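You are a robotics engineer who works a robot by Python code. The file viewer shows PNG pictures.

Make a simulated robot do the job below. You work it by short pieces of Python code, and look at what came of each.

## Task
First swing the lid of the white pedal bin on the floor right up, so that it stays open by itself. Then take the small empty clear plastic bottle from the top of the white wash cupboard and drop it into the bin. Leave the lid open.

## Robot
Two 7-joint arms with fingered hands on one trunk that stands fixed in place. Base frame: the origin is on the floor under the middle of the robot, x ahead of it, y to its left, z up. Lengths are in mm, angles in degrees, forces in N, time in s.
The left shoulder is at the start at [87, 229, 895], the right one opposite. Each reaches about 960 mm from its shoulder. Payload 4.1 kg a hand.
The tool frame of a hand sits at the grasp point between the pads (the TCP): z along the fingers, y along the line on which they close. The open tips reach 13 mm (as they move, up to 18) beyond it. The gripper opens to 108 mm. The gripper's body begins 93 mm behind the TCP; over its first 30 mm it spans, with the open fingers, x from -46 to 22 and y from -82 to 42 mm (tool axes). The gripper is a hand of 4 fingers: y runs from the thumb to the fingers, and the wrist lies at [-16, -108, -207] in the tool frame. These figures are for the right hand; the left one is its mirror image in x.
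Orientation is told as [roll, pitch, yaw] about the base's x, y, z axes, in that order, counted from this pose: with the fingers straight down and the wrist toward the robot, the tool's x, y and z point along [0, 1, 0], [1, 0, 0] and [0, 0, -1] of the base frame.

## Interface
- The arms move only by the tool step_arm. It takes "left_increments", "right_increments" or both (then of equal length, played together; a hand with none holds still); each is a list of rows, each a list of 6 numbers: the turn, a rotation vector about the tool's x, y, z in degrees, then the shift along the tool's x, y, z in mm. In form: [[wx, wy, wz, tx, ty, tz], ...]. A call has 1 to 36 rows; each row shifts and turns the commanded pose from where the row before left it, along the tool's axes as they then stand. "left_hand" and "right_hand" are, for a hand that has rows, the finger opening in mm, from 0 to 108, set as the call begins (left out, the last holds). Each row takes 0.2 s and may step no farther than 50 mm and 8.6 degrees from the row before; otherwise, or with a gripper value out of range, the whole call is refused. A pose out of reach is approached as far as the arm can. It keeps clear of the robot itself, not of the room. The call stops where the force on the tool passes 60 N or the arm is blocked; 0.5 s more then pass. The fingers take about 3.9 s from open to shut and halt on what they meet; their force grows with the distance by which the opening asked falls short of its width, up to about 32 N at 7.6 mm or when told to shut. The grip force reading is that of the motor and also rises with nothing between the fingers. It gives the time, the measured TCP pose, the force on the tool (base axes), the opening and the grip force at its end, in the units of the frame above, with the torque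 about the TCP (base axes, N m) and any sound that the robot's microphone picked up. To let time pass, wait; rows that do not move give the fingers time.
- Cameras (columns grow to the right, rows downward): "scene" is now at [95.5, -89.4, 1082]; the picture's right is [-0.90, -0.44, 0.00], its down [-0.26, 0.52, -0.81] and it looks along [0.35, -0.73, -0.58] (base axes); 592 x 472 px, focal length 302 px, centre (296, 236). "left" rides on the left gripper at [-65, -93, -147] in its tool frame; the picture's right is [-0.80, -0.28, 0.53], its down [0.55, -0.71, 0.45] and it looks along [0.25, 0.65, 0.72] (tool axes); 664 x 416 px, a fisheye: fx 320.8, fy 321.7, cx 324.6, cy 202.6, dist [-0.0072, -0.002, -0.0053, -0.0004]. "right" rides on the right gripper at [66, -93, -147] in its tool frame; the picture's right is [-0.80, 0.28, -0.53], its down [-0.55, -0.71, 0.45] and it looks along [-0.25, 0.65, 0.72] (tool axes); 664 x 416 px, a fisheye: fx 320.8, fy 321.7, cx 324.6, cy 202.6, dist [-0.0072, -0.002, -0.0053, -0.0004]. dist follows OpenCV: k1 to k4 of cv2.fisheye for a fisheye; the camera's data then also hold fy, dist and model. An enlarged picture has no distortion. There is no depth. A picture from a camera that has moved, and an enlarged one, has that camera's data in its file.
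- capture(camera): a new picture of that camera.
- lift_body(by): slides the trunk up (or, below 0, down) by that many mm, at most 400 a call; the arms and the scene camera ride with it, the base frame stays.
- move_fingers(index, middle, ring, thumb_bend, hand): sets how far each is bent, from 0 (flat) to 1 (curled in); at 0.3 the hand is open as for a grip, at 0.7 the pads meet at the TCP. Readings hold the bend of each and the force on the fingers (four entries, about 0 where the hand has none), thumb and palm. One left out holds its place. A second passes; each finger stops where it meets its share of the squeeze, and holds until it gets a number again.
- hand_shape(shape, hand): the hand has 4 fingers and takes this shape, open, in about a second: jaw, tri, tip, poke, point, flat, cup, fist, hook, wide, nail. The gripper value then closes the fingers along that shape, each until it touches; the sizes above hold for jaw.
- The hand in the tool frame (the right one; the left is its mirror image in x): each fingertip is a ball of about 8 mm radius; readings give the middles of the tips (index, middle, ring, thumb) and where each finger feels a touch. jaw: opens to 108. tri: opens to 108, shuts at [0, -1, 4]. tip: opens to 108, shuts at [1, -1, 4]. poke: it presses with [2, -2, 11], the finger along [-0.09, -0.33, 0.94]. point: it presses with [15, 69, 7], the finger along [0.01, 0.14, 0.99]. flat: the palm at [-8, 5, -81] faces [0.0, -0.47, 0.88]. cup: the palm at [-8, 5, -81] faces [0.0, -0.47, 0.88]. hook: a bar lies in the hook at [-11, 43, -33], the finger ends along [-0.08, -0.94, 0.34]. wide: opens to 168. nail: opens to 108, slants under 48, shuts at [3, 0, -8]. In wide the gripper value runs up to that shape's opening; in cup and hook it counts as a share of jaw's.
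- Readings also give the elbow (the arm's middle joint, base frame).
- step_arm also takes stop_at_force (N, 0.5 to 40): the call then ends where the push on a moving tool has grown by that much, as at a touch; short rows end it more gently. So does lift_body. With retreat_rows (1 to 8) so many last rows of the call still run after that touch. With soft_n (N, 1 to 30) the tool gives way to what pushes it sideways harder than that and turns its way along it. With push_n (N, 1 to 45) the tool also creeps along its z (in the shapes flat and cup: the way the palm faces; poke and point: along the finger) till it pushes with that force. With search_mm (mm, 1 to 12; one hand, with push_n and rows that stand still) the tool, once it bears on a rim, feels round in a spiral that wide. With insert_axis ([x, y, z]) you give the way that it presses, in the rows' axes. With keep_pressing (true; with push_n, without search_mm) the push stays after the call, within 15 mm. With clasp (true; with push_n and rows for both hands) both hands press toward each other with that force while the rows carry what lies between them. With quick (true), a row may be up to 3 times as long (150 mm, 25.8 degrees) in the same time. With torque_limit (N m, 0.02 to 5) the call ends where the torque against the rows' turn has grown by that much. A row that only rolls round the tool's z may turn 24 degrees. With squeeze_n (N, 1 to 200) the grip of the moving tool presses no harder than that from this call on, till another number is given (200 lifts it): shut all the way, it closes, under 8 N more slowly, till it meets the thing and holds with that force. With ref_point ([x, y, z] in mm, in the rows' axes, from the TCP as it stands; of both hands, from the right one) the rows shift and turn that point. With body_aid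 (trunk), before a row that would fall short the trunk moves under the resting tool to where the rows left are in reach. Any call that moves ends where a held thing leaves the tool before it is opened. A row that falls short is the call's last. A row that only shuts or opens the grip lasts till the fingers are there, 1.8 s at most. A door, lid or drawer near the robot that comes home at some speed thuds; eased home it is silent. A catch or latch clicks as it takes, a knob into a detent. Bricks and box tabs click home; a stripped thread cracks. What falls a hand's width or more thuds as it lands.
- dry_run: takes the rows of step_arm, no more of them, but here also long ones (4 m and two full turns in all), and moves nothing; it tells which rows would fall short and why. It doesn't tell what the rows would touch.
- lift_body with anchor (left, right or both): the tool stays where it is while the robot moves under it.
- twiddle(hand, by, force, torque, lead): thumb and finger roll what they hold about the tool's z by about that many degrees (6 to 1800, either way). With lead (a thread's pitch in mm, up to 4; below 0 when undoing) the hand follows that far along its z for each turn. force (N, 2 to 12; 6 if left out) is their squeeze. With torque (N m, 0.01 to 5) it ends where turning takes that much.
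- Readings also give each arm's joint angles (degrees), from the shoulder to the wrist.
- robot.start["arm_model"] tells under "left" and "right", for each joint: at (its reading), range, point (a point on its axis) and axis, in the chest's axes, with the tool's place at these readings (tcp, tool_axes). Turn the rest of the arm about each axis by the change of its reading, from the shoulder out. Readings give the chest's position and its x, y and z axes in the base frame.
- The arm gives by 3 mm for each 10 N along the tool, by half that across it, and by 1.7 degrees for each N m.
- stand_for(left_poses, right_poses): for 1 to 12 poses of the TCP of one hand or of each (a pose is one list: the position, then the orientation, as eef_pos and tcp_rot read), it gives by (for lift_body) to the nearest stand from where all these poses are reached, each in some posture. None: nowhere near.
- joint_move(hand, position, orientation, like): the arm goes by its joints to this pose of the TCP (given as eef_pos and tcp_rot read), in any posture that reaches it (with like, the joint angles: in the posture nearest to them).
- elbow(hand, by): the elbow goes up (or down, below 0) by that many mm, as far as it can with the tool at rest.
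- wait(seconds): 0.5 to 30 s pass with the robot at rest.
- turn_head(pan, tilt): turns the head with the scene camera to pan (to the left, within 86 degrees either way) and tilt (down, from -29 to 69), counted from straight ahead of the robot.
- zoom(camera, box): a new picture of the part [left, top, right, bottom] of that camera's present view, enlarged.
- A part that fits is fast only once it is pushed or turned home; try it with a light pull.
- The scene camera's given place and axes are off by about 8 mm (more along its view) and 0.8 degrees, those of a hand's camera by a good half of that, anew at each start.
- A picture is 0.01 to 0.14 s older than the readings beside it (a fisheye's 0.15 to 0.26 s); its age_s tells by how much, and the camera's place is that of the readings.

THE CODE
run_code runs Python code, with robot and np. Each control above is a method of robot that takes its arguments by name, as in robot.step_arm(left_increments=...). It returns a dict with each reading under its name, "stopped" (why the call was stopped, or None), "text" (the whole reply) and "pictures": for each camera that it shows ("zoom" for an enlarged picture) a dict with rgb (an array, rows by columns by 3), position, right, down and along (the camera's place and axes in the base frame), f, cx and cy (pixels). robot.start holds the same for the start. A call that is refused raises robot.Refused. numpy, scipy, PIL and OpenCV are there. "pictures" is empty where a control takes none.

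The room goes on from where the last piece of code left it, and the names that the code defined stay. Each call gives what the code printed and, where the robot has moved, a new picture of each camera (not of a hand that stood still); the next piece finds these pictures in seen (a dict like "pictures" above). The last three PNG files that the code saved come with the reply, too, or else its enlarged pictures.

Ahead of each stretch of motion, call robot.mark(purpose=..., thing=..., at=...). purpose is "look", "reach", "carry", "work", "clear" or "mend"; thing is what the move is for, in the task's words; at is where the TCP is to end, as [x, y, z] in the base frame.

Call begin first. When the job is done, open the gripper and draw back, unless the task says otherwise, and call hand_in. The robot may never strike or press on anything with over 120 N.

Request:
begin()

```text
The code runs in /workdir/runs/start0.
t: 0.0
left_eef_pos: [623.3, -123.9, 1069.6]
left_tcp_rot: [0.1, 0.1, 0.0]
left_contact_force: [-0.5, -0.3, -0.2]
left_wrist_torque: [-0.01, -0.02, 0.01]
left_grip_width: 107.3
left_gripper_force: 0.1
left_shape: jaw
left_bend: [0.3, 0.3, 0.3, 0.3]
left_finger forces: [0.0, 0.0, 0.0, 0.1, 0.0, 0.1]
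left_fingertips: [[-9.6, 60.8, 4.1], [10.8, 60.3, 3.9], [28.2, 61.8, 0.4], [6.6, -61.7, 2.3]]
left_joint angles: [128.9, 23.1, -69.7, 43.8, -93.6, 96.1, -131.2]
left_elbow: [380.0, 165.9, 1137.1]
right_eef_pos: [424.8, -523.4, 1079.9]
right_tcp_rot: [0.1, 0.1, 0.1]
right_contact_force: [-0.4, -1.0, -0.4]
right_wrist_torque: [-0.02, -0.05, 0.01]
right_grip_width: 107.8
right_gripper_force: 0.1
right_shape: jaw
right_bend: [0.3, 0.3, 0.3, 0.3]
right_finger forces: [0.0, 0.0, 0.1, 0.1, 0.0, 0.0]
right_fingertips: [[9.0, 61.1, 4.2], [-10.2, 62.8, 4.6], [-28.1, 62.1, -0.4], [-7.5, -60.8, 1.1]]
right_joint angles: [14.1, 113.7, 37.1, 96.6, 111.0, -99.0, 23.7]
right_elbow: [82.2, -580.7, 1034.7]
trunk travel left (down, up): [-368.0, 572.0]
chest position: [2.1, -1.0, 860.3]
chest axes: [[1.0, -0.0004, -0.0031], [0.0004, 1.0, 0.0025], [0.0031, -0.0025, 1.0]]
head pan, tilt: [-64.1, 35.4]
at 0 s; pictures: scene, right, left
```

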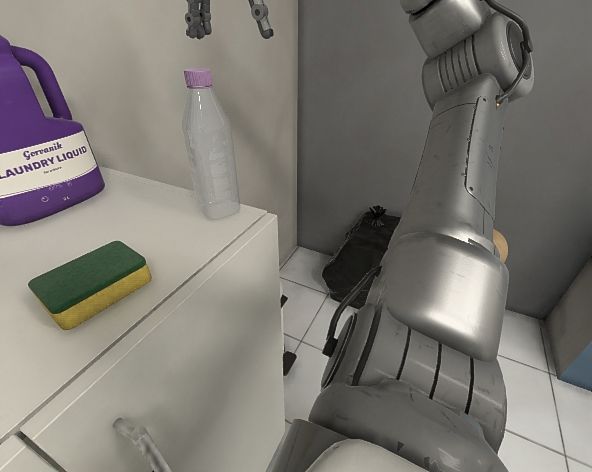

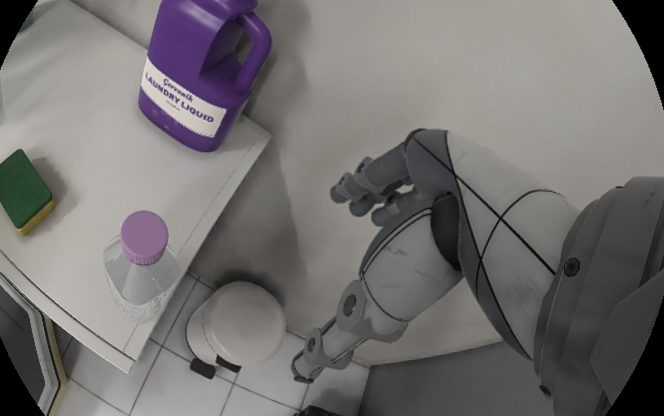

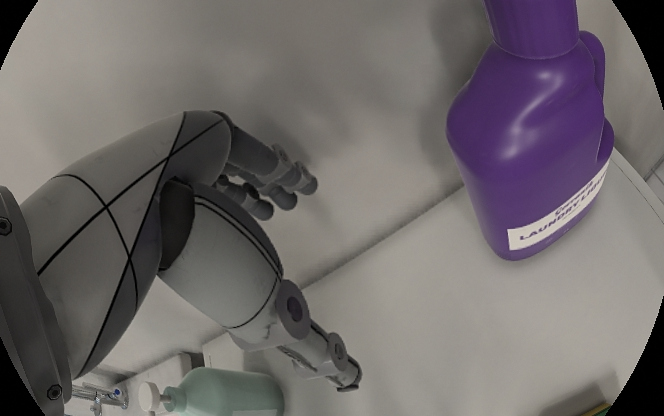

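```python
s=robot.start
print(s.keys())
for k,p in s['pictures'].items():
    print(k,{a:(b if a!='rgb' else b.shape) for a,b in p.items()})
print(s['arm_model'])
r=robot.zoom(camera='right',box=[160,250,340,416])
z=r['pictures']['zoom'];print({a:(b if a!='rgb' else b.shape) for a,b in z.items()})
r=robot.zoom(camera='scene',box=[220,230,400,410])
r=robot.zoom(camera='scene',box=[130,50,310,230])
```

```text
dict_keys(['stopped', 'text', 't', 'left_eef_pos', 'left_tcp_rot', 'left_contact_force', 'left_wrist_torque', 'left_grip_width', 'left_gripper_force', 'left_shape', 'left_bend', 'left_finger forces', 'left_fingertips', 'left_joint angles', 'left_elbow', 'right_eef_pos', 'right_tcp_rot', 'right_contact_force', 'right_wrist_torque', 'right_grip_width', 'right_gripper_force', 'right_shape', 'right_bend', 'right_finger forces', 'right_fingertips', 'right_joint angles', 'right_elbow', 'trunk travel left (down, up)', 'chest position', 'chest axes', 'head pan, tilt', 'pictures', 'arm_model'])
scene {'position': array([  95.5,  -89.4, 1082. ]), 'right': array([-0.8997, -0.4366,  0.0017]), 'down': array([-0.2553,  0.5229, -0.8133]), 'along': array([ 0.3542, -0.7321, -0.5819]), 'f': 301.9, 'cx': 296.0, 'cy': 236.0, 'age_s': 0.016, 'rgb': (472, 592, 3)}
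right {'position': array([ 333.8, -455.9, 1226.3]), 'right': array([ 0.2835, -0.7986,  0.531 ]), 'down': array([-0.7065, -0.5483, -0.4474]), 'along': array([ 0.6484, -0.2483, -0.7196]), 'f': 320.8, 'cx': 324.6, 'cy': 202.6, 'fy': 321.7, 'dist': array([-0.0072, -0.002 , -0.0053, -0.0004]), 'model': 'fisheye', 'age_s': 0.197, 'rgb': (416, 664, 3)}
left {'position': array([ 530.7, -188.7, 1217.7]), 'right': array([-0.2831, -0.7977, -0.5324]), 'down': array([-0.7069,  0.5487, -0.4464]), 'along': array([ 0.6482,  0.25  , -0.7192]), 'f': 320.8, 'cx': 324.6, 'cy': 202.6, 'fy': 321.7, 'dist': array([-0.0072, -0.002 , -0.0053, -0.0004]), 'model': 'fisheye', 'age_s': 0.208, 'rgb': (416, 664, 3)}
{'left': {'at': [128.93, 23.09, -69.66, 43.84, -93.57, 96.06, -131.23], 'range': [[-66.0, 170.0], [-23.0, 147.0], [-147.0, 147.0], [2.0, 144.0], [-164.0, 164.0], [-115.0, 115.0], [-172.0, 172.0]], 'point': [[67.3, 167.8, 0.1], [84.1, 231.0, 33.8], [172.8, 221.3, 106.2], [375.1, 167.3, 276.4], [443.6, 109.1, 340.3], [507.2, -101.4, 419.4], [540.6, -101.6, 375.7]], 'axis': [[0.0009, -0.9561, -0.2931], [-0.6306, -0.2281, 0.7418], [-0.7719, 0.0849, -0.6301], [0.6194, -0.1234, -0.7754], [-0.4573, 0.7461, -0.484], [0.5984, 0.6608, 0.4531], [-0.6059, 0.0032, 0.7955]], 'slides': [False, False, False, False, False, False, False], 'tcp': [616.5, -118.4, 213.1], 'tool_axes': [[0.0002, 1.0, -0.0039], [1.0, -0.0002, 0.0052], [0.0052, -0.0039, -1.0]]}, 'right': {'at': [14.05, 113.73, 37.13, 96.63, 111.02, -98.98, 23.73], 'range': [[-66.0, 170.0], [-23.0, 147.0], [-147.0, 147.0], [2.0, 144.0], [-164.0, 164.0], [-115.0, 115.0], [-172.0, 172.0]], 'point': [[67.3, -163.5, 0.9], [72.6, -236.9, 1.7], [69.3, -342.1, 47.8], [81.3, -578.1, 178.2], [148.6, -563.4, 264.2], [309.7, -533.1, 430.9], [343.0, -533.3, 387.1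]], 'axis': [[-0.0009, -0.9546, 0.2979], [-0.9693, -0.0723, -0.2348], [-0.0289, -0.9155, 0.4014], [-0.7797, 0.2719, 0.5641], [0.6247, 0.4003, 0.6705], [0.3202, -0.9144, 0.2476], [0.606, -0.0032, -0.7955]], 'slides': [False, False, False, False, False, False, False], 'tcp': [419.0, -517.8, 224.4], 'tool_axes': [[-0.0001, 1.0, -0.004], [1.0, 0.0001, 0.0052], [0.0052, -0.004, -1.0]]}}
{'position': array([ 333.8, -455.9, 1226.3]), 'right': array([ 0.2835, -0.7986,  0.531 ]), 'down': array([-0.7065, -0.5483, -0.4474]), 'along': array([ 0.6484, -0.2483, -0.7196]), 'f': 888.9, 'cx': 613.4, 'cy': -130.6, 'age_s': 0.197, 'rgb': (664, 664, 3)}
at 0 s; pictures: 002_zoom.png, 003_zoom.png, 004_zoom.png
```

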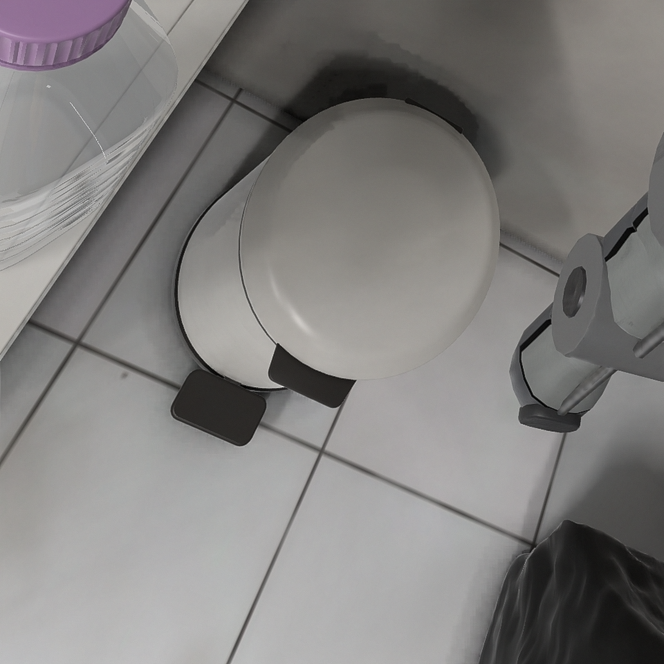

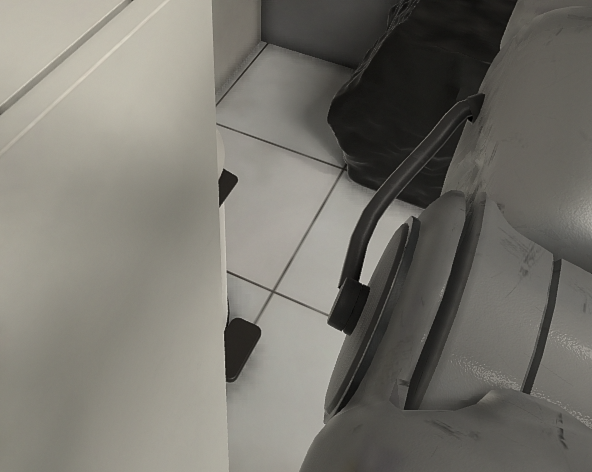

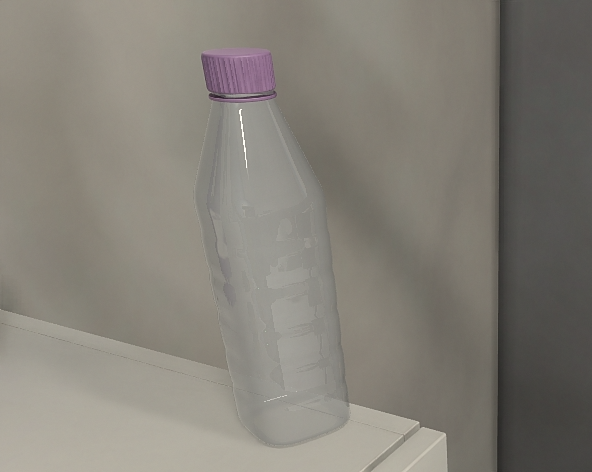

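```python
import cv2
from PIL import Image
from scipy.spatial.transform import Rotation as Rot
np.set_printoptions(precision=1,suppress=True)
def ray(p,u,v):
    if p.get('model')=='fisheye':
        K=np.array([[p['f'],0,p['cx']],[0,p['fy'],p['cy']],[0,0,1]])
        xy=cv2.fisheye.undistortPoints(np.array([[[u,v]]],float),K,np.array(p['dist'],float))[0,0]
    else: xy=[(u-p['cx'])/p['f'],(v-p['cy'])/p['f']]
    d=xy[0]*np.array(p['right'])+xy[1]*np.array(p['down'])+np.array(p['along'])
    return np.array(p['position'],float),d/np.linalg.norm(d)
def proj(p,X):
    d=np.atleast_2d(X)-p['position']
    c=np.stack([d@p['right'],d@p['down'],d@p['along']],1)
    if p.get('model')=='fisheye':
        r=np.hypot(c[:,0],c[:,1]);th=np.arctan2(r,c[:,2]);k=p['dist']
        td=th*(1+k[0]*th**2+k[1]*th**4+k[2]*th**6+k[3]*th**8)
        return np.stack([p['cx']+p['f']*td*c[:,0]/r,p['cy']+p['fy']*td*c[:,1]/r],1)
    return np.stack([p['cx']+p['f']*c[:,0]/c[:,2],p['cy']+p['f']*c[:,1]/c[:,2]],1)
def onz(p,u,v,z):
    o,d=ray(p,u,v);return o+d*(z-o[2])/d[2]
def tri(*rs):
    A=np.zeros((3,3));b=np.zeros(3)
    for o,d in rs:
        M=np.eye(3)-np.outer(d,d);A+=M;b+=M@o
    X=np.linalg.solve(A,b)
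    return X,[round(float(np.linalg.norm(np.cross(X-o,d))),1) for o,d in rs]
P0=s['pictures']
zr=robot.zoom(camera='right',box=[160,250,340,416])['pictures']['zoom']
zs=robot.zoom(camera='scene',box=[220,230,400,410])['pictures']['zoom']
zb=robot.zoom(camera='scene',box=[130,50,310,230])['pictures']['zoom']
print('tab front right',tri(ray(zr,338,408),ray(zs,238,177)))
print('tab back right',tri(ray(zr,355,381),ray(zs,224,168)))
print('pedal front right',tri(ray(zr,246,447),ray(zs,262,326)))
print('tile',tri(ray(zr,323,452),ray(zs,274,291)), onz(zr,323,452,0),onz(zs,274,291,0))
print('tile2',tri(ray(zr,534,545),ray(zs,345,169)), onz(zr,534,545,0),onz(zs,345,169,0))
print('cap',tri(ray(P0['right'],144,231),ray(zb,236,52)))
print('cupb corner',tri(ray(P0['right'],129,372),ray(zb,446,433)))
for uv in [(197,80),(500,243),(558,275),(240,90),(78,343),(180,290)]: print(uv,onz(zr,*uv,0))
print('corner',onz(zs,262,42,0), onz(P0['scene'],545,320,0),onz(P0['scene'],556,378,0))
zr2=robot.zoom(camera='right',box=[60,190,240,390])['pictures']['zoom']
zr3=robot.zoom(camera='right',box=[175,270,295,390])['pictures']['zoom']
Image.fromarray(zr2['rgb']).save('a.png');Image.fromarray(zr3['rgb']).save('b.png')
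```

```text
tab front right (array([ 436.1, -722.4,  308.5]), [3.5, 3.5])
tab back right (array([ 459.4, -726.4,  310.7]), [4.0, 4.0])
pedal front right (array([ 405. , -735.7,  -21.5]), [2.3, 2.3])
tile (array([ 433.6, -840.7,  -84.3]), [3.2, 3.2]) [ 429.7 -814.4    0. ] [ 406.7 -788.     0. ]
tile2 (array([  432.1, -1171. ,  -101.1]), [5.8, 5.8]) [  429.2 -1113.5     0. ] [  399.  -1081.9     0. ]
cap (array([ 400.5, -422.5, 1031.9]), [4.1, 4.1])
cupb corner (array([ 312. , -455.2,  820.6]), [4.5, 4.5])
(197, 80) [ 731.3 -460.6    0. ]
(500, 243) [ 730.2 -929.7    0. ]
(558, 275) [  729. -1031.     0.]
(240, 90) [ 745.8 -512.8    0. ]
(78, 343) [ 430.9 -512.9    0. ]
(180, 290) [ 515.  -577.9    0. ]
corner [  704.4 -1362.1     0. ] [ -519.9 -1359.      0. ] [ -512.  -1058.1     0. ]
at 0 s; pictures: a.png, b.png
```

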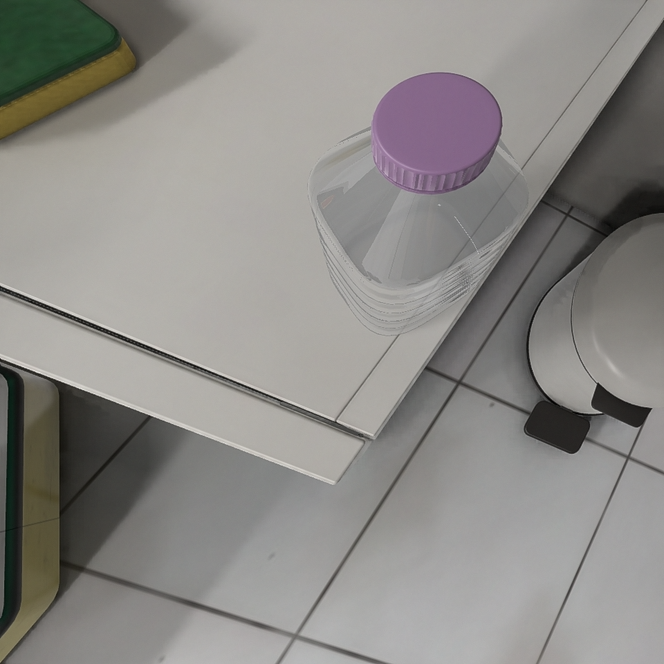

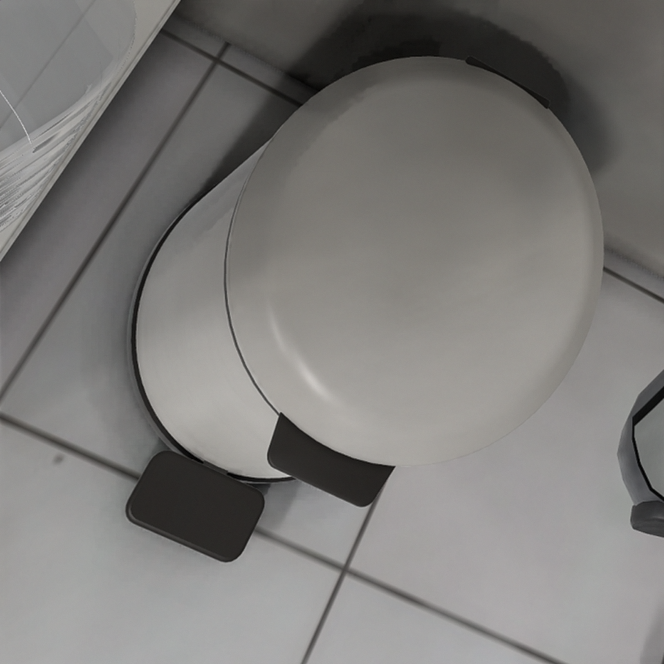

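```python
from scipy.optimize import least_squares
def adj(p,w,t):
    q=dict(p);R=Rot.from_rotvec(np.radians(w)).as_matrix()
    for k in('right','down','along'):q[k]=R@p[k]
    q['position']=p['position']+t;return q
pairs=[((zr,338,408),(zs,238,177),None),((zr,355,381),(zs,224,168),None),((zr,246,447),(zs,262,326),None),
((zr,323,452),(zs,274,291),0),((zr,534,545),(zs,345,169),0),((zr2,437,124),(zb,236,52),None),((zr2,334,484),(zb,446,433),None),((zr2,373,438),(zb,419,422),None)]
def res(x,pr=False):
    r=list(x[:3]/.5)+list(x[3:6]/5)+list(x[6:9]/.3)+list(x[9:12]/3)
    for a,b,z in pairs:
        ra=ray(adj(a[0],x[6:9],x[9:12]),*a[1:]);rb=ray(adj(b[0],x[:3],x[3:6]),*b[1:])
        X,e=tri(ra,rb)
        n=np.cross(ra[1],rb[1]);n/=np.linalg.norm(n)
        r.append(n@(ra[0]-rb[0])/1.5)
        if z is not None:r.append((X[2]-z)/5)
        if pr:print(X,e)
    return r
sol=least_squares(res,np.zeros(12));print(np.round(sol.x,2).tolist());res(sol.x,True)
cal=sol.x
def circ(pts):
    pts=np.array(pts)[:,:2]
    A=np.c_[2*pts,np.ones(len(pts))];c=np.linalg.lstsq(A,(pts**2).sum(1),rcond=None)[0]
    R=np.sqrt(c[2]+c[0]**2+c[1]**2);return c[:2],R,np.linalg.norm(pts-c[:2],axis=1)-R
lid=[(225,270),(232,220),(232,330),(252,380),(420,465),(500,441),(570,370),(603,260),(590,170),(550,108),(430,56),(350,72)]
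for h in (280,300,320,340,360,380):
    print(h,circ([onz(zr3,*uv,h) for uv in lid])[:2],[onz(zr3,*uv,h) for uv in [(281,412),(266,463),(368,508),(395,466),(467,58),(550,106)]])
print(circ([onz(zr3,*uv,8) for uv in [(131,340),(138,285),(160,237),(140,395),(165,440),(280,483),(190,206)]]))
print('wall',onz(zr3,226,45,0),onz(zr3,640,262,0))
```

```text
[-0.72, -0.14, 0.7, 4.38, -3.52, -1.67, 0.28, 0.11, -0.2, -1.58, 1.27, 1.18]
[ 430.1 -702.3  352.9] [0.3, 0.3]
[ 452.4 -706.2  354.7] [0.1, 0.1]
[ 398.4 -710.8   52.2] [0.5, 0.5]
[ 424.8 -807.3   -1.2] [0.3, 0.3]
[  422.3 -1105.9    -0.4] [0.7, 0.7]
[ 399.7 -418.8 1034.5] [0.3, 0.3]
[ 311.1 -449.3  832.6] [0.7, 0.7]
[ 330.7 -451.7  833.9] [0.0, 0.0]
280 (array([ 596.1, -692.8]), np.float64(135.61374168038867)) [array([ 468.7, -651. ,  280. ]), array([ 440.9, -657. ,  280. ]), array([ 441.6, -728.9,  280. ]), array([ 468.2, -734.1,  280. ]), array([ 728.3, -656.7,  280. ]), array([ 727.6, -732.6,  280. ])]
300 (array([ 590.6, -687.8]), np.float64(132.7475524871008)) [array([ 465.8, -646.9,  300. ]), array([ 438.7, -652.7,  300. ]), array([ 439.3, -723.1,  300. ]), array([ 465.4, -728.3,  300. ]), array([ 720. , -652.4,  300. ]), array([ 719.2, -726.7,  300. ])]
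320 (array([ 585.1, -682.8]), np.float64(129.88136329381578)) [array([ 463. , -642.7,  320. ]), array([ 436.4, -648.5,  320. ]), array([ 437. , -717.4,  320. ]), array([ 462.6, -722.4,  320. ]), array([ 711.6, -648.2,  320. ]), array([ 710.9, -720.9,  320. ])]
340 (array([ 579.5, -677.7]), np.float64(127.01517410052656)) [array([ 460.1, -638.6,  340. ]), array([ 434.1, -644.2,  340. ]), array([ 434.7, -711.6,  340. ]), array([ 459.7, -716.5,  340. ]), array([ 703.3, -643.9,  340. ]), array([ 702.6, -715. ,  340. ])]
360 (array([ 574. , -672.7]), np.float64(124.1489849072394)) [array([ 457.3, -634.5,  360. ]), array([ 431.9, -640. ,  360. ]), array([ 432.5, -705.8,  360. ]), array([ 456.9, -710.6,  360. ]), array([ 695. , -639.7,  360. ]), array([ 694.3, -709.2,  360. ])]
380 (array([ 568.4, -667.7]), np.float64(121.28279571395008)) [array([ 454.4, -630.4,  380. ]), array([ 429.6, -635.7,  380. ]), array([ 430.2, -700. ,  380. ]), array([ 454. , -704.7,  380. ]), array([ 686.6, -635.5,  380. ]), array([ 685.9, -703.3,  380. ])]
(array([ 577. , -677.9]), np.float64(125.69552446652384), array([-0.9,  0.5,  1.4, -0.5,  0.4,  0.1, -1.1]))
wall [ 745.7 -512.7    0. ] [ 751.  -964.1    0. ]
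at 0 s; pictures: none, as the robot has not moved
```

```python
R0=np.array([[0,1,0],[1,0,0],[0,0,-1.]]).T
def rpy2R(r): return Rot.from_euler('xyz',r,degrees=True).as_matrix()@R0
def R2rpy(R): return Rot.from_matrix(R@R0.T).as_euler('xyz',degrees=True)
am=s['arm_model']['right']
def fk(q,st):
    C=np.array(st['chest axes']).T;c=np.array(st['chest position'])
    R=np.eye(3);t=np.zeros(3);pts=[]
    for i in range(7):
        p=np.array(am['point'][i]);a=np.array(am['axis'][i])
        pts.append(R@p+t)
        Ri=Rot.from_rotvec(a/np.linalg.norm(a)*np.radians(q[i]-am['at'][i])).as_matrix()
        t=R@(p-Ri@p)+t;R=R@Ri
    T=R@np.array(am['tcp'])+t
    return C@T+c, C@R@np.array(am['tool_axes']).T,[C@p+c for p in pts]
def ik(q,p,R,st):
    q=np.array(q,float)
    for it in range(15):
        def e(q):
            a,B,_=fk(q,st);return np.r_[p-a,200*Rot.from_matrix(R@B.T).as_rotvec()]
        e0=e(q)
        if np.linalg.norm(e0)<.1:break
        J=np.array([(e0-e(q+np.eye(7)[i]*.01))/.01 for i in range(7)]).T
        q+=np.linalg.pinv(J)@e0
    return q
print(fk(s['right_joint angles'],s))
def handR(beta,psi,rho):
    # hand axis pitched down beta, yaw psi, roll rho (90: palm to the left)
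    B=Rot.from_euler('y',-52.7,degrees=True).as_matrix()@R0
    return Rot.from_euler('xyz',[rho,beta,psi],degrees=True).as_matrix()@B
TIP=np.array([15,69,7.])
def rows_from(p,R,poses):
    rows=[]
    for p2,R2 in poses:
        rows.append(np.r_[np.degrees(Rot.from_matrix(R.T@R2).as_rotvec()),R.T@(p2-p)].tolist());p,R=p2,R2
    return rows
def bez(P,t):
    P=[np.array(a,float) for a in P]
    while len(P)>1:P=[a*(1-t)+b*t for a,b in zip(P,P[1:])]
    return P[0]
def slerp(Ra,Rb,t): return Ra@Rot.from_rotvec(t*Rot.from_matrix(Ra.T@Rb).as_rotvec()).as_matrix()
def ease(n,a=0.2):
    t=(np.arange(n)+.5)/n;v=np.minimum(1,np.minimum(t,1-t)/a);return np.cumsum(v)/v.sum()
def cur(st): return np.array(st['right_eef_pos'],float),rpy2R(st['right_tcp_rot'])
RL=handR(25,0,90);print(np.round(RL,2).tolist(),R2rpy(RL))
p0,Rs=cur(s)
pre=np.array([385,-680,375])-RL@TIP
poses=[(bez([p0,[430,-700,1060],[380,-680,700],pre],t),slerp(Rs,RL,t)) for t in ease(26)]
H=np.array([704,-677,343.])
def arc(phi,r=260,off=-9):
    a=np.radians(phi);return H+r*np.array([-np.cos(a),0,np.sin(a)])+off*np.array([np.sin(a),0,np.cos(a)])
poses2=[(arc(ph)-RL@TIP,RL) for ph in (-3,15,30,45,60,75,90,97)]
q=s['right_joint angles']
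for p,R in poses+poses2:
    q=ik(q,p,R,s);pts=fk(q,s)[2];print(p,q,pts[3],pts[5])
d=robot.dry_run(right_increments=rows_from(p0,Rs,poses+poses2));print(d)
robot.zoom(camera='scene',box=[420,180,592,400]);
```

```text
(array([ 421.5, -519.8, 1082.1]), array([[ 0.,  1.,  0.],
       [ 1., -0., -0.],
       [-0.,  0., -1.]]), [array([  69.3, -164.5,  860.6]), array([  74.6, -237.9,  861.2]), array([  71.4, -343.3,  907. ]), array([  83.7, -579.7, 1036.6]), array([ 151.3, -565.3, 1122.5]), array([ 312.8, -535.7, 1288.9]), array([ 346. , -535.7, 1245. ])])
[[0.42, 0.55, 0.72], [0.0, -0.8, 0.61], [0.91, -0.26, -0.34]] [ 69.6  14.8 -55.4]
[ 424.9 -525.8 1079.6] [ 13.6 113.6  36.7  95.6 111.  -98.5  22.9] [  84.4 -580.  1035.9] [ 316.6 -543.2 1286.5]
[ 425.  -533.  1078.5] [ 13.9 112.7  36.7  94.9 110.3 -98.9  23.1] [  85.6 -582.5 1030.8] [ 315.4 -552.4 1284.4]
[ 425.2 -544.4 1075.7] [ 14.4 111.1  36.9  93.9 109.1 -99.7  23.6] [  87.9 -586.9 1021.5] [ 313.3 -567.1 1280.1]
[ 425.1 -559.4 1070.1] [  15.2  108.5   37.4   93.   107.2 -100.8   24.5] [  91.7 -593.2 1006.6] [ 309.9 -586.5 1272.1]
[ 424.5 -577.  1060. ] [  16.   104.7   38.7   92.4  104.3 -102.6   26. ] [  98.  -601.2  984.2] [ 304.9 -609.5 1258.6]
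[ 423.2 -595.  1044.5] [  16.5   99.8   41.2   92.6  100.5 -104.9   28.1] [ 106.3 -609.4  954.6] [ 298.3 -633.3 1238.9]
[ 421.3 -610.7 1025.2] [  16.    94.6   44.7   93.6   96.8 -106.9   30.2] [ 113.7 -615.3  922.6] [ 291.  -654.2 1214.8]
[ 418.7 -624.1 1002.3] [  14.6   89.5   48.5   95.2   93.4 -108.4   32.3] [ 118.7 -618.6  889.3] [ 282.8 -672.3 1186.7]
[ 415.7 -635.4  976. ] [  12.8   84.3   52.2   97.3   90.4 -109.3   34.3] [ 120.8 -619.3  854.7] [ 274.1 -687.8 1155. ]
[ 412.1 -644.7  946.7] [  10.6   79.    55.6   99.8   87.7 -109.6   36.1] [ 119.9 -617.1  819.1] [ 264.7 -700.6 1119.8]
[ 408.1 -652.1  914.5] [   8.4   73.6   58.5  102.4   85.3 -109.4   37.6] [ 116.5 -611.7  782.6] [ 254.9 -710.8 1081.5]
[ 403.6 -657.7  879.7] [   6.2   68.    60.9  105.1   83.  -108.6   38.8] [ 110.8 -602.6  745.5] [ 244.6 -718.6 1040.4]
[ 398.8 -661.6  842.7] [   4.1   62.2   62.8  107.6   80.7 -107.4   39.6] [ 103.3 -589.4  708.4] [ 233.9 -724.1  996.7]
[ 393.6 -663.9  803.5] [   2.2   56.2   64.3  109.8   78.5 -105.8   39.9] [  94.5 -572.1  672.1] [ 223.  -727.3  950.8]
[ 388.2 -664.8  762.6] [   0.5   50.2   65.3  111.5   76.3 -103.8   39.6] [  85.  -550.5  637.4] [ 211.8 -728.3  902.9]
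[ 382.4 -664.3  720. ] [  -1.1   44.    66.1  112.6   74.1 -101.5   38.8] [  75.5 -525.1  605.1] [ 200.6 -727.4  853.4]
[ 376.5 -662.6  676.2] [ -2.3  38.   66.6 113.   72.  -98.9  37.4] [  66.7 -496.6  576.3] [ 189.3 -724.5  802.5]
[ 370.3 -659.7  631.3] [ -3.4  32.1  67.1 112.5  70.2 -96.1  35.4] [  59.  -466.2  551.5] [ 178.  -719.8  750.5]
[ 364.  -655.8  585.7] [ -4.1  26.5  67.6 111.1  68.7 -93.   33. ] [  53.  -435.4  531.2] [ 166.7 -713.5  697.8]
[ 357.6 -651.   539.4] [ -4.6  21.5  68.2 108.7  67.7 -89.8  30.1] [  48.8 -405.7  515.4] [ 155.7 -705.5  644.6]
[ 351.2 -645.4  492.9] [ -4.8  17.1  69.  105.3  67.3 -86.5  26.9] [  46.4 -378.9  503.7] [ 144.9 -696.2  591.3]
[ 345.6 -640.   452.6] [ -4.9  14.   69.9 101.5  67.5 -83.7  23.8] [  45.7 -359.1  496.6] [ 135.8 -687.1  545.2]
[ 341.3 -635.5  421.4] [ -4.8  11.9  70.6  98.   67.9 -81.5  21.3] [  46.  -346.4  492.6] [ 128.8 -679.3  509.6]
[ 338.2 -632.1  399.1] [ -4.7  10.8  71.2  95.2  68.4 -80.   19.4] [  46.5 -338.9  490.4] [ 124.  -673.5  484.3]
[ 336.3 -630.1  385.8] [ -4.6  10.2  71.6  93.4  68.8 -79.1  18.2] [  47.  -335.1  489.4] [ 121.2 -669.9  469.1]
[ 335.7 -629.4  381.4] [ -4.5  10.   71.7  92.7  68.9 -78.8  17.8] [  47.1 -333.9  489.1] [ 120.2 -668.7  464.1]
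[ 395.5 -626.4  326.8] [  1.3  11.7  68.9  79.8  66.2 -71.8  10.4] [  89.7 -344.7  491.9] [ 180.1 -665.7  409.5]
[ 401.2 -626.4  408. ] [  0.7  10.6  68.   95.   62.7 -77.1  23.7] [  86.3 -337.1  489.7] [ 185.8 -665.7  490.7]
[ 425.1 -626.4  471.6] [  2.8  12.   66.3 102.9  59.2 -80.5  33.5] [ 101.5 -345.8  493.1] [ 209.5 -665.7  554.4]
[ 464.5 -626.4  526.9] [  6.8  14.8  63.5 106.5  54.9 -82.8  41.5] [ 131.3 -362.1  501.9] [ 249.  -665.7  609.6]
[ 516.9 -626.4  570.1] [ 12.4  18.1  59.5 105.7  49.8 -83.3  47.1] [ 171.8 -379.   517.3] [ 301.4 -665.7  652.8]
[ 578.7 -626.4  598.2] [ 18.9  21.   54.9 100.6  44.7 -81.4  49.9] [ 216.6 -391.2  538.5] [ 363.2 -665.7  681. ]
[ 645.7 -626.4  609.4] [ 25.6  23.3  50.6  91.4  40.4 -76.8  50.1] [ 260.2 -398.   564.3] [ 430.2 -665.7  692.1]
[ 677.5 -626.4  608.6] [ 28.7  24.3  48.8  85.7  38.9 -73.7  49.4] [ 279.2 -400.2  577.8] [ 462.  -665.7  691.3]
{'stopped': None, 'text': 'every row is in reach\nright fingertips at the last pose, as now bent (base frame): [[718.0, -672.0, 602.0], [711.0, -673.0, 584.0], [700.0, -675.0, 569.0], [643.0, -576.0, 619.0]]', 'every row is in reach': '', 'right fingertips at the last pose, as now bent (base frame)': [[718.0, -672.0, 602.0], [711.0, -673.0, 584.0], [700.0, -675.0, 569.0], [643.0, -576.0, 619.0]], 'pictures': {}}
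at 0 s; pictures: scene, 011_zoom.png
```

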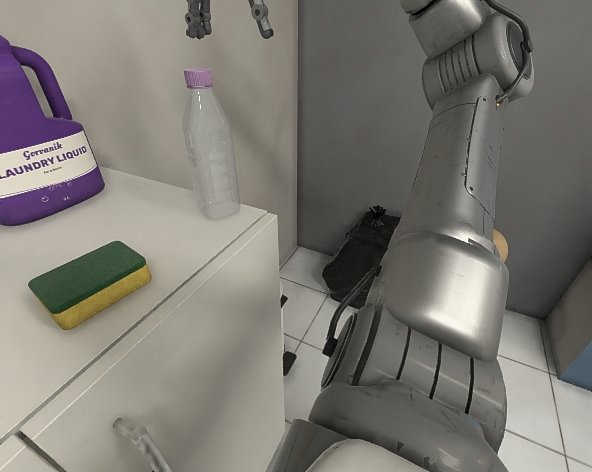

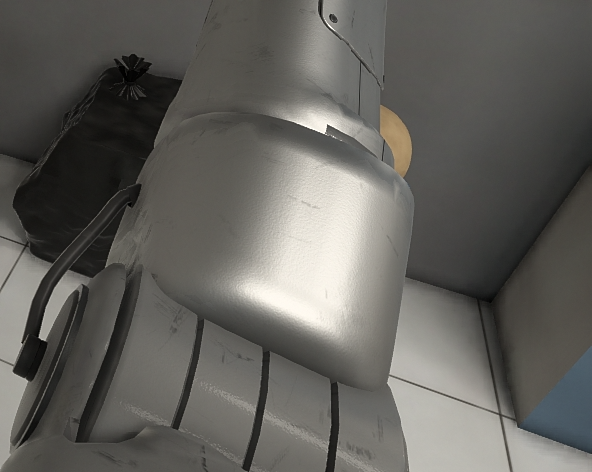

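```python
lim=np.array(am['range'])
def clear(pts):
    m=1e9
    for a,b in ((pts[2],pts[3]),(pts[3],pts[4]),(pts[4],pts[5])):
        for t in np.linspace(0,1,12):
            x=a+(b-a)*t
            m=min(m,np.linalg.norm([max(311-x[0],0),max(-455-x[1],0),max(x[2]-835,0)]))
    return m
def swivel(q,p,R,st,dq):
    def e(q):
        a,B,_=fk(q,st);return np.r_[p-a,200*Rot.from_matrix(R@B.T).as_rotvec()]
    e0=e(q);J=np.array([(e0-e(q+np.eye(7)[i]*.01))/.01 for i in range(7)]).T
    n=np.linalg.svd(J)[2][-1]
    if fk(q+n,st)[2][3][2]<fk(q,st)[2][3][2]:n=-n
    return ik(q+dq*n,p,R,st)
for b,ps,rh in [(25,0,90),(25,10,90),(20,10,60),(15,15,45),(35,0,100),(30,5,75)]:
    R=handR(b,ps,rh);f=R@np.array([.01,.14,.99])
    print((b,ps,rh),'finger',np.round(f,2).tolist())
    p=np.array([395,-680,375])-R@TIP
    q=ik([-4.5,10,71.7,92.7,68.9,-78.8,17.8],p,R,s)
    for k in range(4):
        for j in range(4):q=swivel(q,p,R,s,6)
        qq=q.copy();mc=1e9;mm=1e9
        for ph in (-3,15,30,45,60,75,90,97):
            qq=ik(qq,arc(ph)-R@TIP,R,s);pts=fk(qq,s)[2];mc=min(mc,clear(pts));mm=min(mm,(qq-lim[:,0]).min(),(lim[:,1]-qq).min())
        print('  ',q,fk(q,s)[2][3],'end',pts[3],round(mc),round(mm))
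```

```text
(25, 0, 90) finger [0.79, 0.49, -0.36]
   [-13.8  14.5  57.4  92.8  77.3 -65.5  22.2] [ -10.8 -357.7  503.8] end [ 229.6 -442.8  575. ] 39 37
   [-22.6  21.7  44.4  92.7  86.9 -52.1  24.3] [ -64.  -393.5  533.9] end [ 183.5 -491.2  593.6] 91 37
   [-29.4  30.8  32.8  92.3  98.4 -39.   23.4] [ -99.  -437.9  575.9] end [ 146.  -542.7  638.4] 138 37
   [-33.7  40.2  23.4  91.1 113.4 -28.5  17.4] [-111.7 -481.3  620.2] end [ 184.8 -607.   879.9] 171 7
(25, 10, 90) finger [0.7, 0.62, -0.36]
   [-13.8  22.6  55.9  83.1  85.8 -72.4  14. ] [  -9.4 -407.2  524.1] end [ 218.9 -487.   606.2] 82 43
   [-21.7  29.7  43.4  82.7  98.2 -60.1  13.4] [ -53.7 -440.8  556.8] end [ 174.5 -534.3  638. ] 137 46
   [-27.4  38.2  32.   81.5 112.4 -49.2   9.4] [ -78.8 -479.2  598.1] end [ 145.8 -582.1  706. ] 181 39
   [-30.7  46.7  22.3  79.4 128.7 -41.4   1.6] [ -84.  -515.   639.3] end [ 151.3 -606.9  786.2] 192 35
(20, 10, 60) finger [0.65, 0.55, -0.52]
   [-14.1  27.1  53.6  73.4  96.2 -69.9 -24.2] [  -8.5 -433.2  538.3] end [ 203.6 -506.   617.8] 107 47
   [-20.5  34.   40.9  72.3 110.6 -59.6 -27.3] [ -42.4 -464.7  569.8] end [ 164.5 -553.6  661.5] 160 46
   [-24.7  41.8  29.5  70.2 126.6 -51.7 -33.7] [ -57.9 -498.2  606.1] end [ 152.4 -589.9  728.4] 188 40
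   [-26.7  49.3  18.8  67.1 143.7 -47.1 -42.5] [ -57.2 -528.1  640.2] end [ 161.  -601.9  772.9] 184 18
(15, 15, 45) finger [0.64, 0.54, -0.55]
   [-11.3  35.1  50.2  56.7 107.8 -75.2 -51.6] [  14.9 -477.   564.3] end [ 252.  -491.6  632.2] 69 32
   [-15.7  41.2  36.6  54.5 123.9 -68.2 -56.2] [  -4.7 -502.6  591.3] end [ 283.1 -517.8  793.3] 0 -15037
   [-17.8  47.8  23.4  51.3 140.5 -63.8 -62.9] [  -8.6 -527.9  619.8] end [ 209.7 -591.6  790.3] 145 -1916
   [-17.7  53.9   9.7  47.4 157.2 -62.2 -70.3] [  -0.2 -549.   645.1] end [ 266.1 -501.8  731.1] 65 -1265
(35, 0, 100) finger [0.77, 0.48, -0.42]
   [-14.1  15.2  53.9 100.   64.5 -69.5  44.9] [ -11.1 -360.8  505. ] end [ 247.4 -457.1  596.2] 37 34
   [-23.3  23.   41.4 100.2  71.6 -55.8  50.8] [ -67.6 -399.8  538.4] end [ 206.1 -501.3  614. ] 86 34
   [-30.9  32.9  29.8 100.2  78.3 -41.2  55.6] [-105.4 -447.3  586.4] end [ 173.3 -542.6  649. ] 126 34
   [-36.5  44.4  18.7 100.1  85.6 -26.3  59.2] [-119.3 -497.8  644. ] end [ 152.6 -576.4  697.1] 155 33
(30, 5, 75) finger [0.65, 0.53, -0.54]
   [-15.4  21.   53.5  89.9  77.9 -68.    8.8] [ -19.2 -396.2  521.1] end [ 223.  -484.4  606.1] 75 41
   [-23.7  28.7  41.1  89.8  88.4 -54.7  10.6] [ -66.7 -433.2  557. ] end [ 180.4 -530.   635. ] 126 41
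   [-30.   38.1  29.8  89.3 100.7 -41.9   9.1] [ -94.  -475.8  603.5] end [ 149.3 -575.5  693.8] 168 37
   [-33.8  47.5  20.5  88.  116.1 -31.8   2.8] [ -99.4 -515.3  650.3] end [ 161.1 -611.8  835.9] 185 31
at 0 s; pictures: none, as the robot has not moved
```

```python
def show(r):
    for k in ('stopped','t','right_eef_pos','right_tcp_rot','right_contact_force','right_grip_width','right_gripper_force','right_shape','right_finger forces','right_fingertips','right_joint angles','right_elbow','chest position'):
        print(k,r.get(k))
    print([l for l in r['text'].split('\n') if not l.startswith(('left_','right_eef','right_tcp','right_contact','right_grip','right_shape','right_finger f','right_fingertips','right_joint','right_elbow','chest','t:','head','trunk'))])
    p,R=cur(r);print('index tip',p+R@np.array(r['right_fingertips'][0]),'clear',clear(fk(r['right_joint angles'],r)[2]))
RL=handR(25,3,90)
pre=np.array([385,-675,385])-RL@TIP
robot.mark(purpose='reach',thing='lid of the white pedal bin',at=(arc(-3)-RL@TIP).round().tolist())
r=robot.hand_shape(shape='point',hand='right')
p0,Rs=cur(r)
Rm=slerp(Rs,RL,.5)
poses=[(bez([p0,[428,-640,1070],[410,-690,930],[395,-690,760]],t),slerp(Rs,Rm,t)) for t in ease(13)]
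r=robot.step_arm(right_increments=rows_from(p0,Rs,poses));show(r)
```

```text
stopped None
t 5.2
right_eef_pos [396.1, -689.2, 762.2]
right_tcp_rot [36.3, -0.8, -28.6]
right_contact_force [0.9, 0.6, 1.0]
right_grip_width 0.0
right_gripper_force 0.2
right_shape point
right_finger forces [0.1, 0.0, 0.1, 0.1, 0.0, 0.1]
right_fingertips [[14.2, 64.2, 2.8], [-11.1, -6.7, -61.4], [-26.7, -10.9, -67.3], [11.1, 34.1, -28.6]]
right_joint angles [-9.0, 59.5, 60.8, 104.7, 83.7, -94.2, 30.9]
right_elbow [39.8, -584.5, 691.9]
chest position [1.8, -1.4, 860.1]
['right_wrist_torque: [0.02, 0.0, -0.01]', 'right_bend: [0.28, 0.99, 1.0, 0.99]', "right joints allow a turn about the tool's z of: [120.0, -100.0]"]
index tip [ 458.7 -708.4  769.2] clear 258.54351178348725
at 5 s; pictures: scene, right
```

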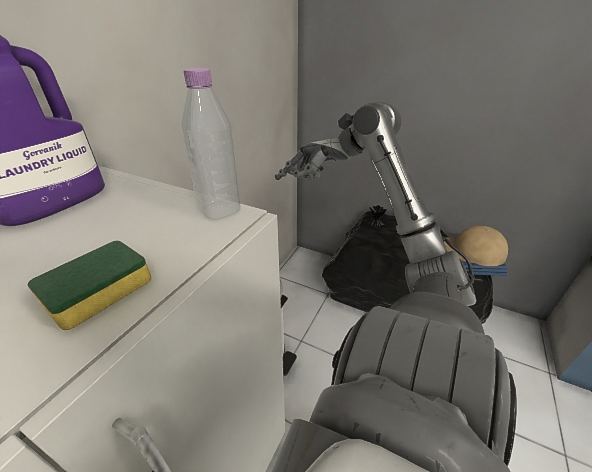

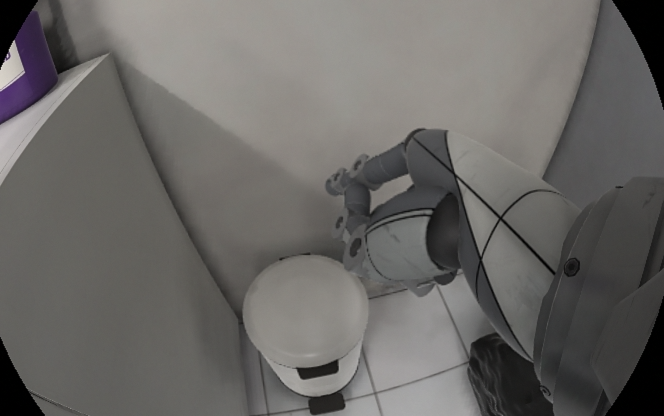

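```python
P1=dict(seen)
z1=robot.zoom(camera='right',box=[230,240,390,400])['pictures']['zoom']
z1s=robot.zoom(camera='scene',box=[300,170,560,380])['pictures']['zoom']
```

```text
at 5 s; pictures: 016_zoom.png, 017_zoom.png
```

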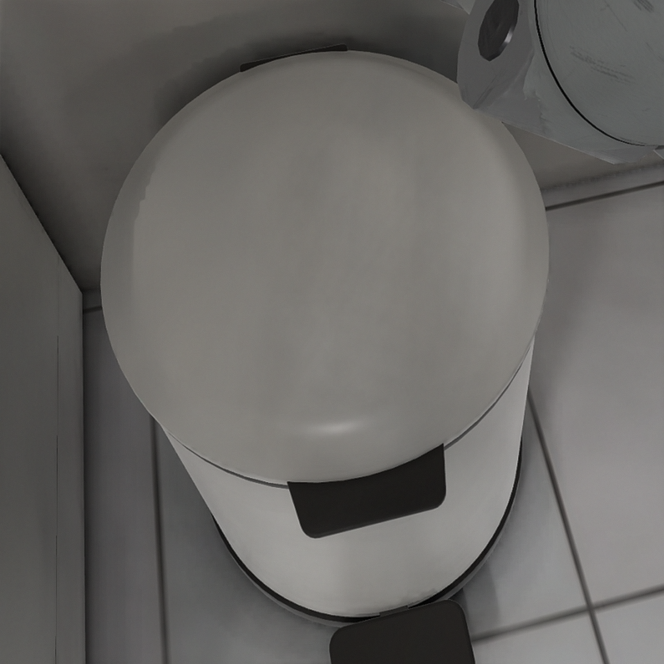

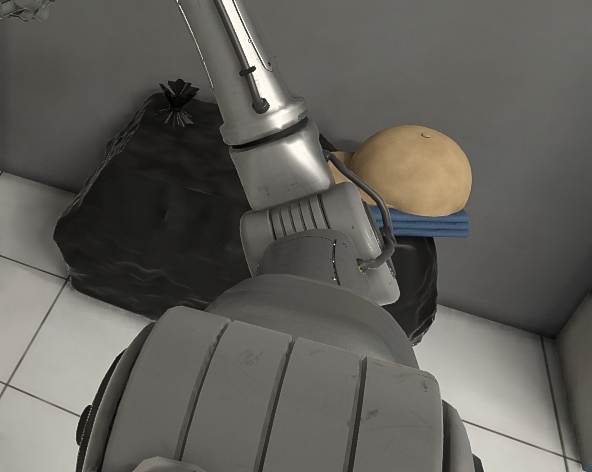

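```python
for n,a,b in [('tab root L',(281,412),(288,482)),('tab root R',(395,466),(444,444)),('tab front L',(264,465),(305,541)),('tab front R',(369,510),(446,505)),('hinge L',(467,58),(241,65)),('hinge R',(550,105),(346,44)),('tile',(345,569),(590,607))]:
    print(n,tri(ray(zr3,*a),ray(z1,*b)))
lid1=[(101,280),(115,200),(160,128),(240,71),(330,51),(430,68),(525,160),(549,260),(530,345),(490,408),(240,472),(170,435),(120,362)]
for h in (330,340,350,360): print(h,circ([onz(z1,*uv,h) for uv in lid1]))
print('wall',onz(z1,545,193,0),onz(z1,84,291,0))
```

```text
tab root L (array([ 456.3, -634. ,  359.4]), [1.1, 1.1])
tab root R (array([ 455.6, -709.4,  361.5]), [1.2, 1.2])
tab front L (array([ 429.4, -638.3,  363.6]), [0.9, 0.9])
tab front R (array([ 429.5, -704. ,  366.9]), [1.7, 1.7])
hinge L (array([ 693.9, -638.8,  360.5]), [1.0, 1.0])
hinge R (array([ 691.2, -705.7,  365.4]), [1.9, 1.9])
tile (array([ 427.2, -804. ,   28.2]), [0.8, 0.8])
330 (array([ 586. , -670.6]), np.float64(128.72235528039624), array([-0.6,  0.4,  0.8,  0.4, -0.6,  0.8, -1.3, -0.5,  0.3,  1.3, -0.2,
        0.6, -1.4]))
340 (array([ 581.1, -670.7]), np.float64(126.53431592495419), array([-0.6,  0.4,  0.8,  0.4, -0.6,  0.8, -1.3, -0.5,  0.3,  1.3, -0.1,
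        0.6, -1.4]))
350 (array([ 576.1, -670.7]), np.float64(124.34627656951639), array([-0.6,  0.4,  0.8,  0.4, -0.6,  0.8, -1.3, -0.5,  0.2,  1.2, -0.1,
        0.6, -1.3]))
360 (array([ 571.2, -670.7]), np.float64(122.15823721408354), array([-0.6,  0.3,  0.7,  0.4, -0.6,  0.8, -1.2, -0.5,  0.2,  1.2, -0.1,
        0.6, -1.3]))
wall [ 743. -874.    0.] [ 746.3 -454.7    0. ]
at 5 s; pictures: none, as the robot has not moved
```

```python
TIP=np.array([14.2,64.2,2.8])
p0,Rs=cur(r)
pre=np.array([392,-682,330])-RL@TIP
poses=[(bez([p0,[370,-680,600],pre+[-25,-5,60],pre],t),slerp(Rs,RL,min(1,t*1.1))) for t in ease(15)]
rows=rows_from(p0,Rs,poses)
d=robot.dry_run(right_increments=rows);print(d['text'])
if 'every row' in d['text']:
    r=robot.step_arm(right_increments=rows);show(r)
    z2=robot.zoom(camera='right',box=[180,80,440,340])['pictures']['zoom']
```

```text
every row is in reach
right fingertips at the last pose, as now bent (base frame): [[392.0, -682.0, 330.0], [295.0, -669.0, 346.0], [282.0, -670.0, 335.0], [351.0, -679.0, 345.0]]
stopped None
t 8.7
right_eef_pos [344.5, -634.1, 335.6]
right_tcp_rot [70.0, 14.6, -52.2]
right_contact_force [-0.1, 0.4, -0.1]
right_grip_width 0.0
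right_gripper_force 0.1
right_shape point
right_finger forces [0.1, 0.1, 0.1, 0.0, 0.0, 0.1]
right_fingertips [[14.2, 64.2, 2.8], [-11.1, -6.7, -61.4], [-26.7, -10.9, -67.3], [11.1, 34.1, -28.6]]
right_joint angles [-9.8, 16.4, 60.6, 80.3, 79.9, -69.2, 10.2]
right_elbow [13.3, -373.7, 506.7]
chest position [1.6, -0.8, 860.0]
['right_wrist_torque: [0.0, -0.02, 0.01]', 'right_bend: [0.28, 0.99, 1.0, 0.99]', "right joints allow a turn about the tool's z of: [130.0, -50.0]"]
index tip [ 390.4 -681.1  331.4] clear 247.16217976375634
at 9 s; pictures: scene, right, 020_zoom.png
```

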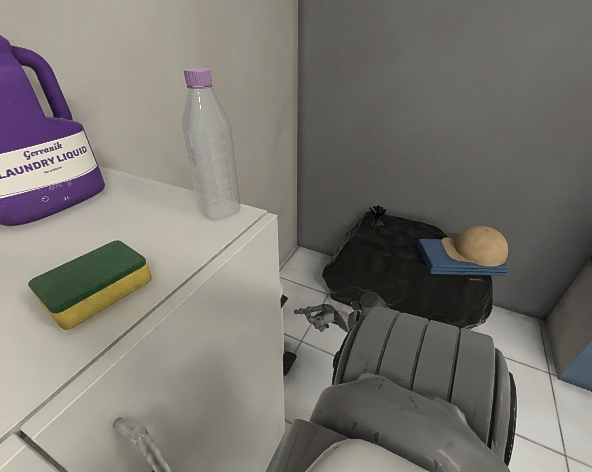

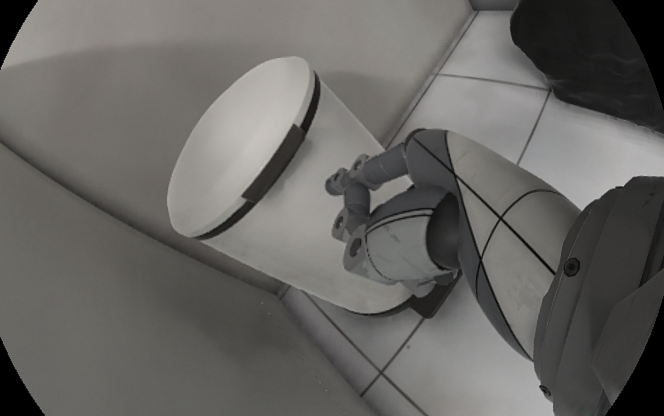

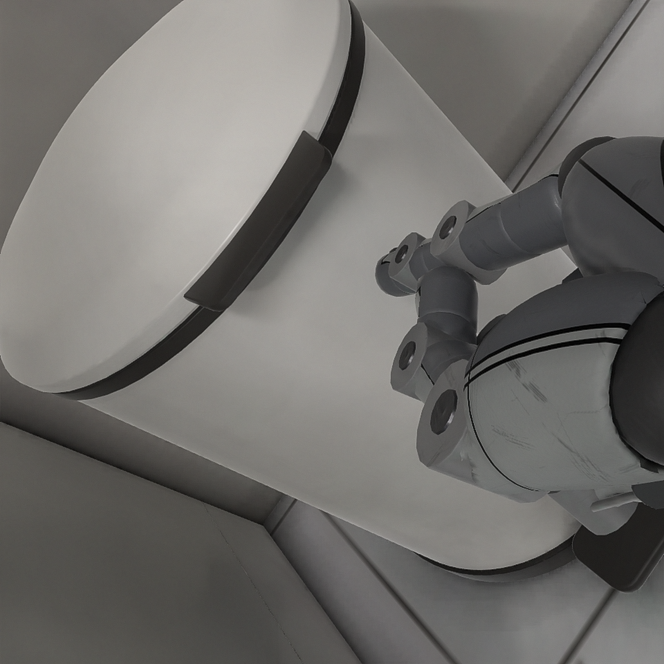

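```python
P2=dict(seen)
z2b=robot.zoom(camera='right',box=[230,110,350,230])['pictures']['zoom']
print('tip proj',proj(z2,cur(r)[0]+cur(r)[1]@TIP),z2['position'])
obs={'rootL':[(zr3,281,412),(z1,288,482),(z2,184,297)],'rootR':[(zr3,395,466),(z1,444,444),(z2,304,130)],
'frontL':[(zr3,264,465),(z1,305,541),(z2,220,315)],'frontR':[(zr3,369,510),(z1,446,505),(z2,336,158)],
'hingeL':[(zr3,467,58),(z1,241,65)],'hingeR':[(zr3,550,105),(z1,346,44)],
'F1':[(zr3,345,569),(z1,590,607)],'F2':[(zr,534,545),(P2['right'],550,90)],'F3':[(zr,78,343),(P2['right'],381,372)]}
def adjc(p,x):
    B=np.array([p['right'],p['down'],p['along']]).T
    return adj(p,B@x[:3],B@x[3:])
def res2(x,pr=False):
    rr=list(x[:3]/.4)+list(x[3:]/3)
    for n,o in obs.items():
        X,e=tri(*[ray(adjc(p,x),u,v) for p,u,v in o]) if n[0]!='F' else (np.mean([onz(adjc(p,x),u,v,0) for p,u,v in o],0),0)
        for p,u,v in o:
            oo,dd=ray(adjc(p,x),u,v);rr+=list(np.cross(X-oo,dd)/(1+.002*np.linalg.norm(X-oo)))
        if pr:print(n,X,e)
    return rr
res2(np.zeros(6),True)
sol=least_squares(res2,np.zeros(6));hc=sol.x;print(hc.round(2).tolist());res2(hc,True)
print('tip proj',proj(adjc(z2,hc),cur(r)[0]+cur(r)[1]@TIP))
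```

```text
tip proj [[393.9 256.6]] [ 215.8 -655.   466.4]
rootL [ 458.1 -632.9  348.7] [3.9, 0.2, 3.8]
rootR [ 458.4 -709.5  348.5] [4.3, 0.3, 4.5]
frontL [ 431.6 -637.4  347.5] [4.6, 0.9, 4.4]
frontR [ 433.2 -705.1  345.4] [5.7, 0.8, 5.0]
hingeL [ 693.9 -638.8  360.5] [1.0, 1.0]
hingeR [ 691.2 -705.7  365.4] [1.9, 1.9]
F1 [ 430.3 -810.2    0. ] 0
F2 [  430.3 -1106.5     0. ] 0
F3 [ 430.8 -509.9    0. ] 0
[0.22, -0.07, 0.24, -1.13, -2.09, -0.81]
rootL [ 462.7 -630.7  348.8] [0.2, 0.2, 0.1]
rootR [ 462.2 -707.7  349.1] [0.2, 0.2, 0.0]
frontL [ 436.2 -635.1  347.3] [1.0, 0.9, 0.5]
frontR [ 437.  -703.2  345.6] [1.5, 0.9, 0.7]
hingeL [ 701.3 -635.4  356.6] [1.1, 1.1]
hingeR [ 698.6 -703.   361.1] [0.3, 0.3]
F1 [ 435.3 -804.8    0. ] 0
F2 [  433.1 -1103.8    -0. ] 0
F3 [ 435.4 -506.1   -0. ] 0
tip proj [[398.1 266.1]]
at 9 s; pictures: 022_zoom.png
```

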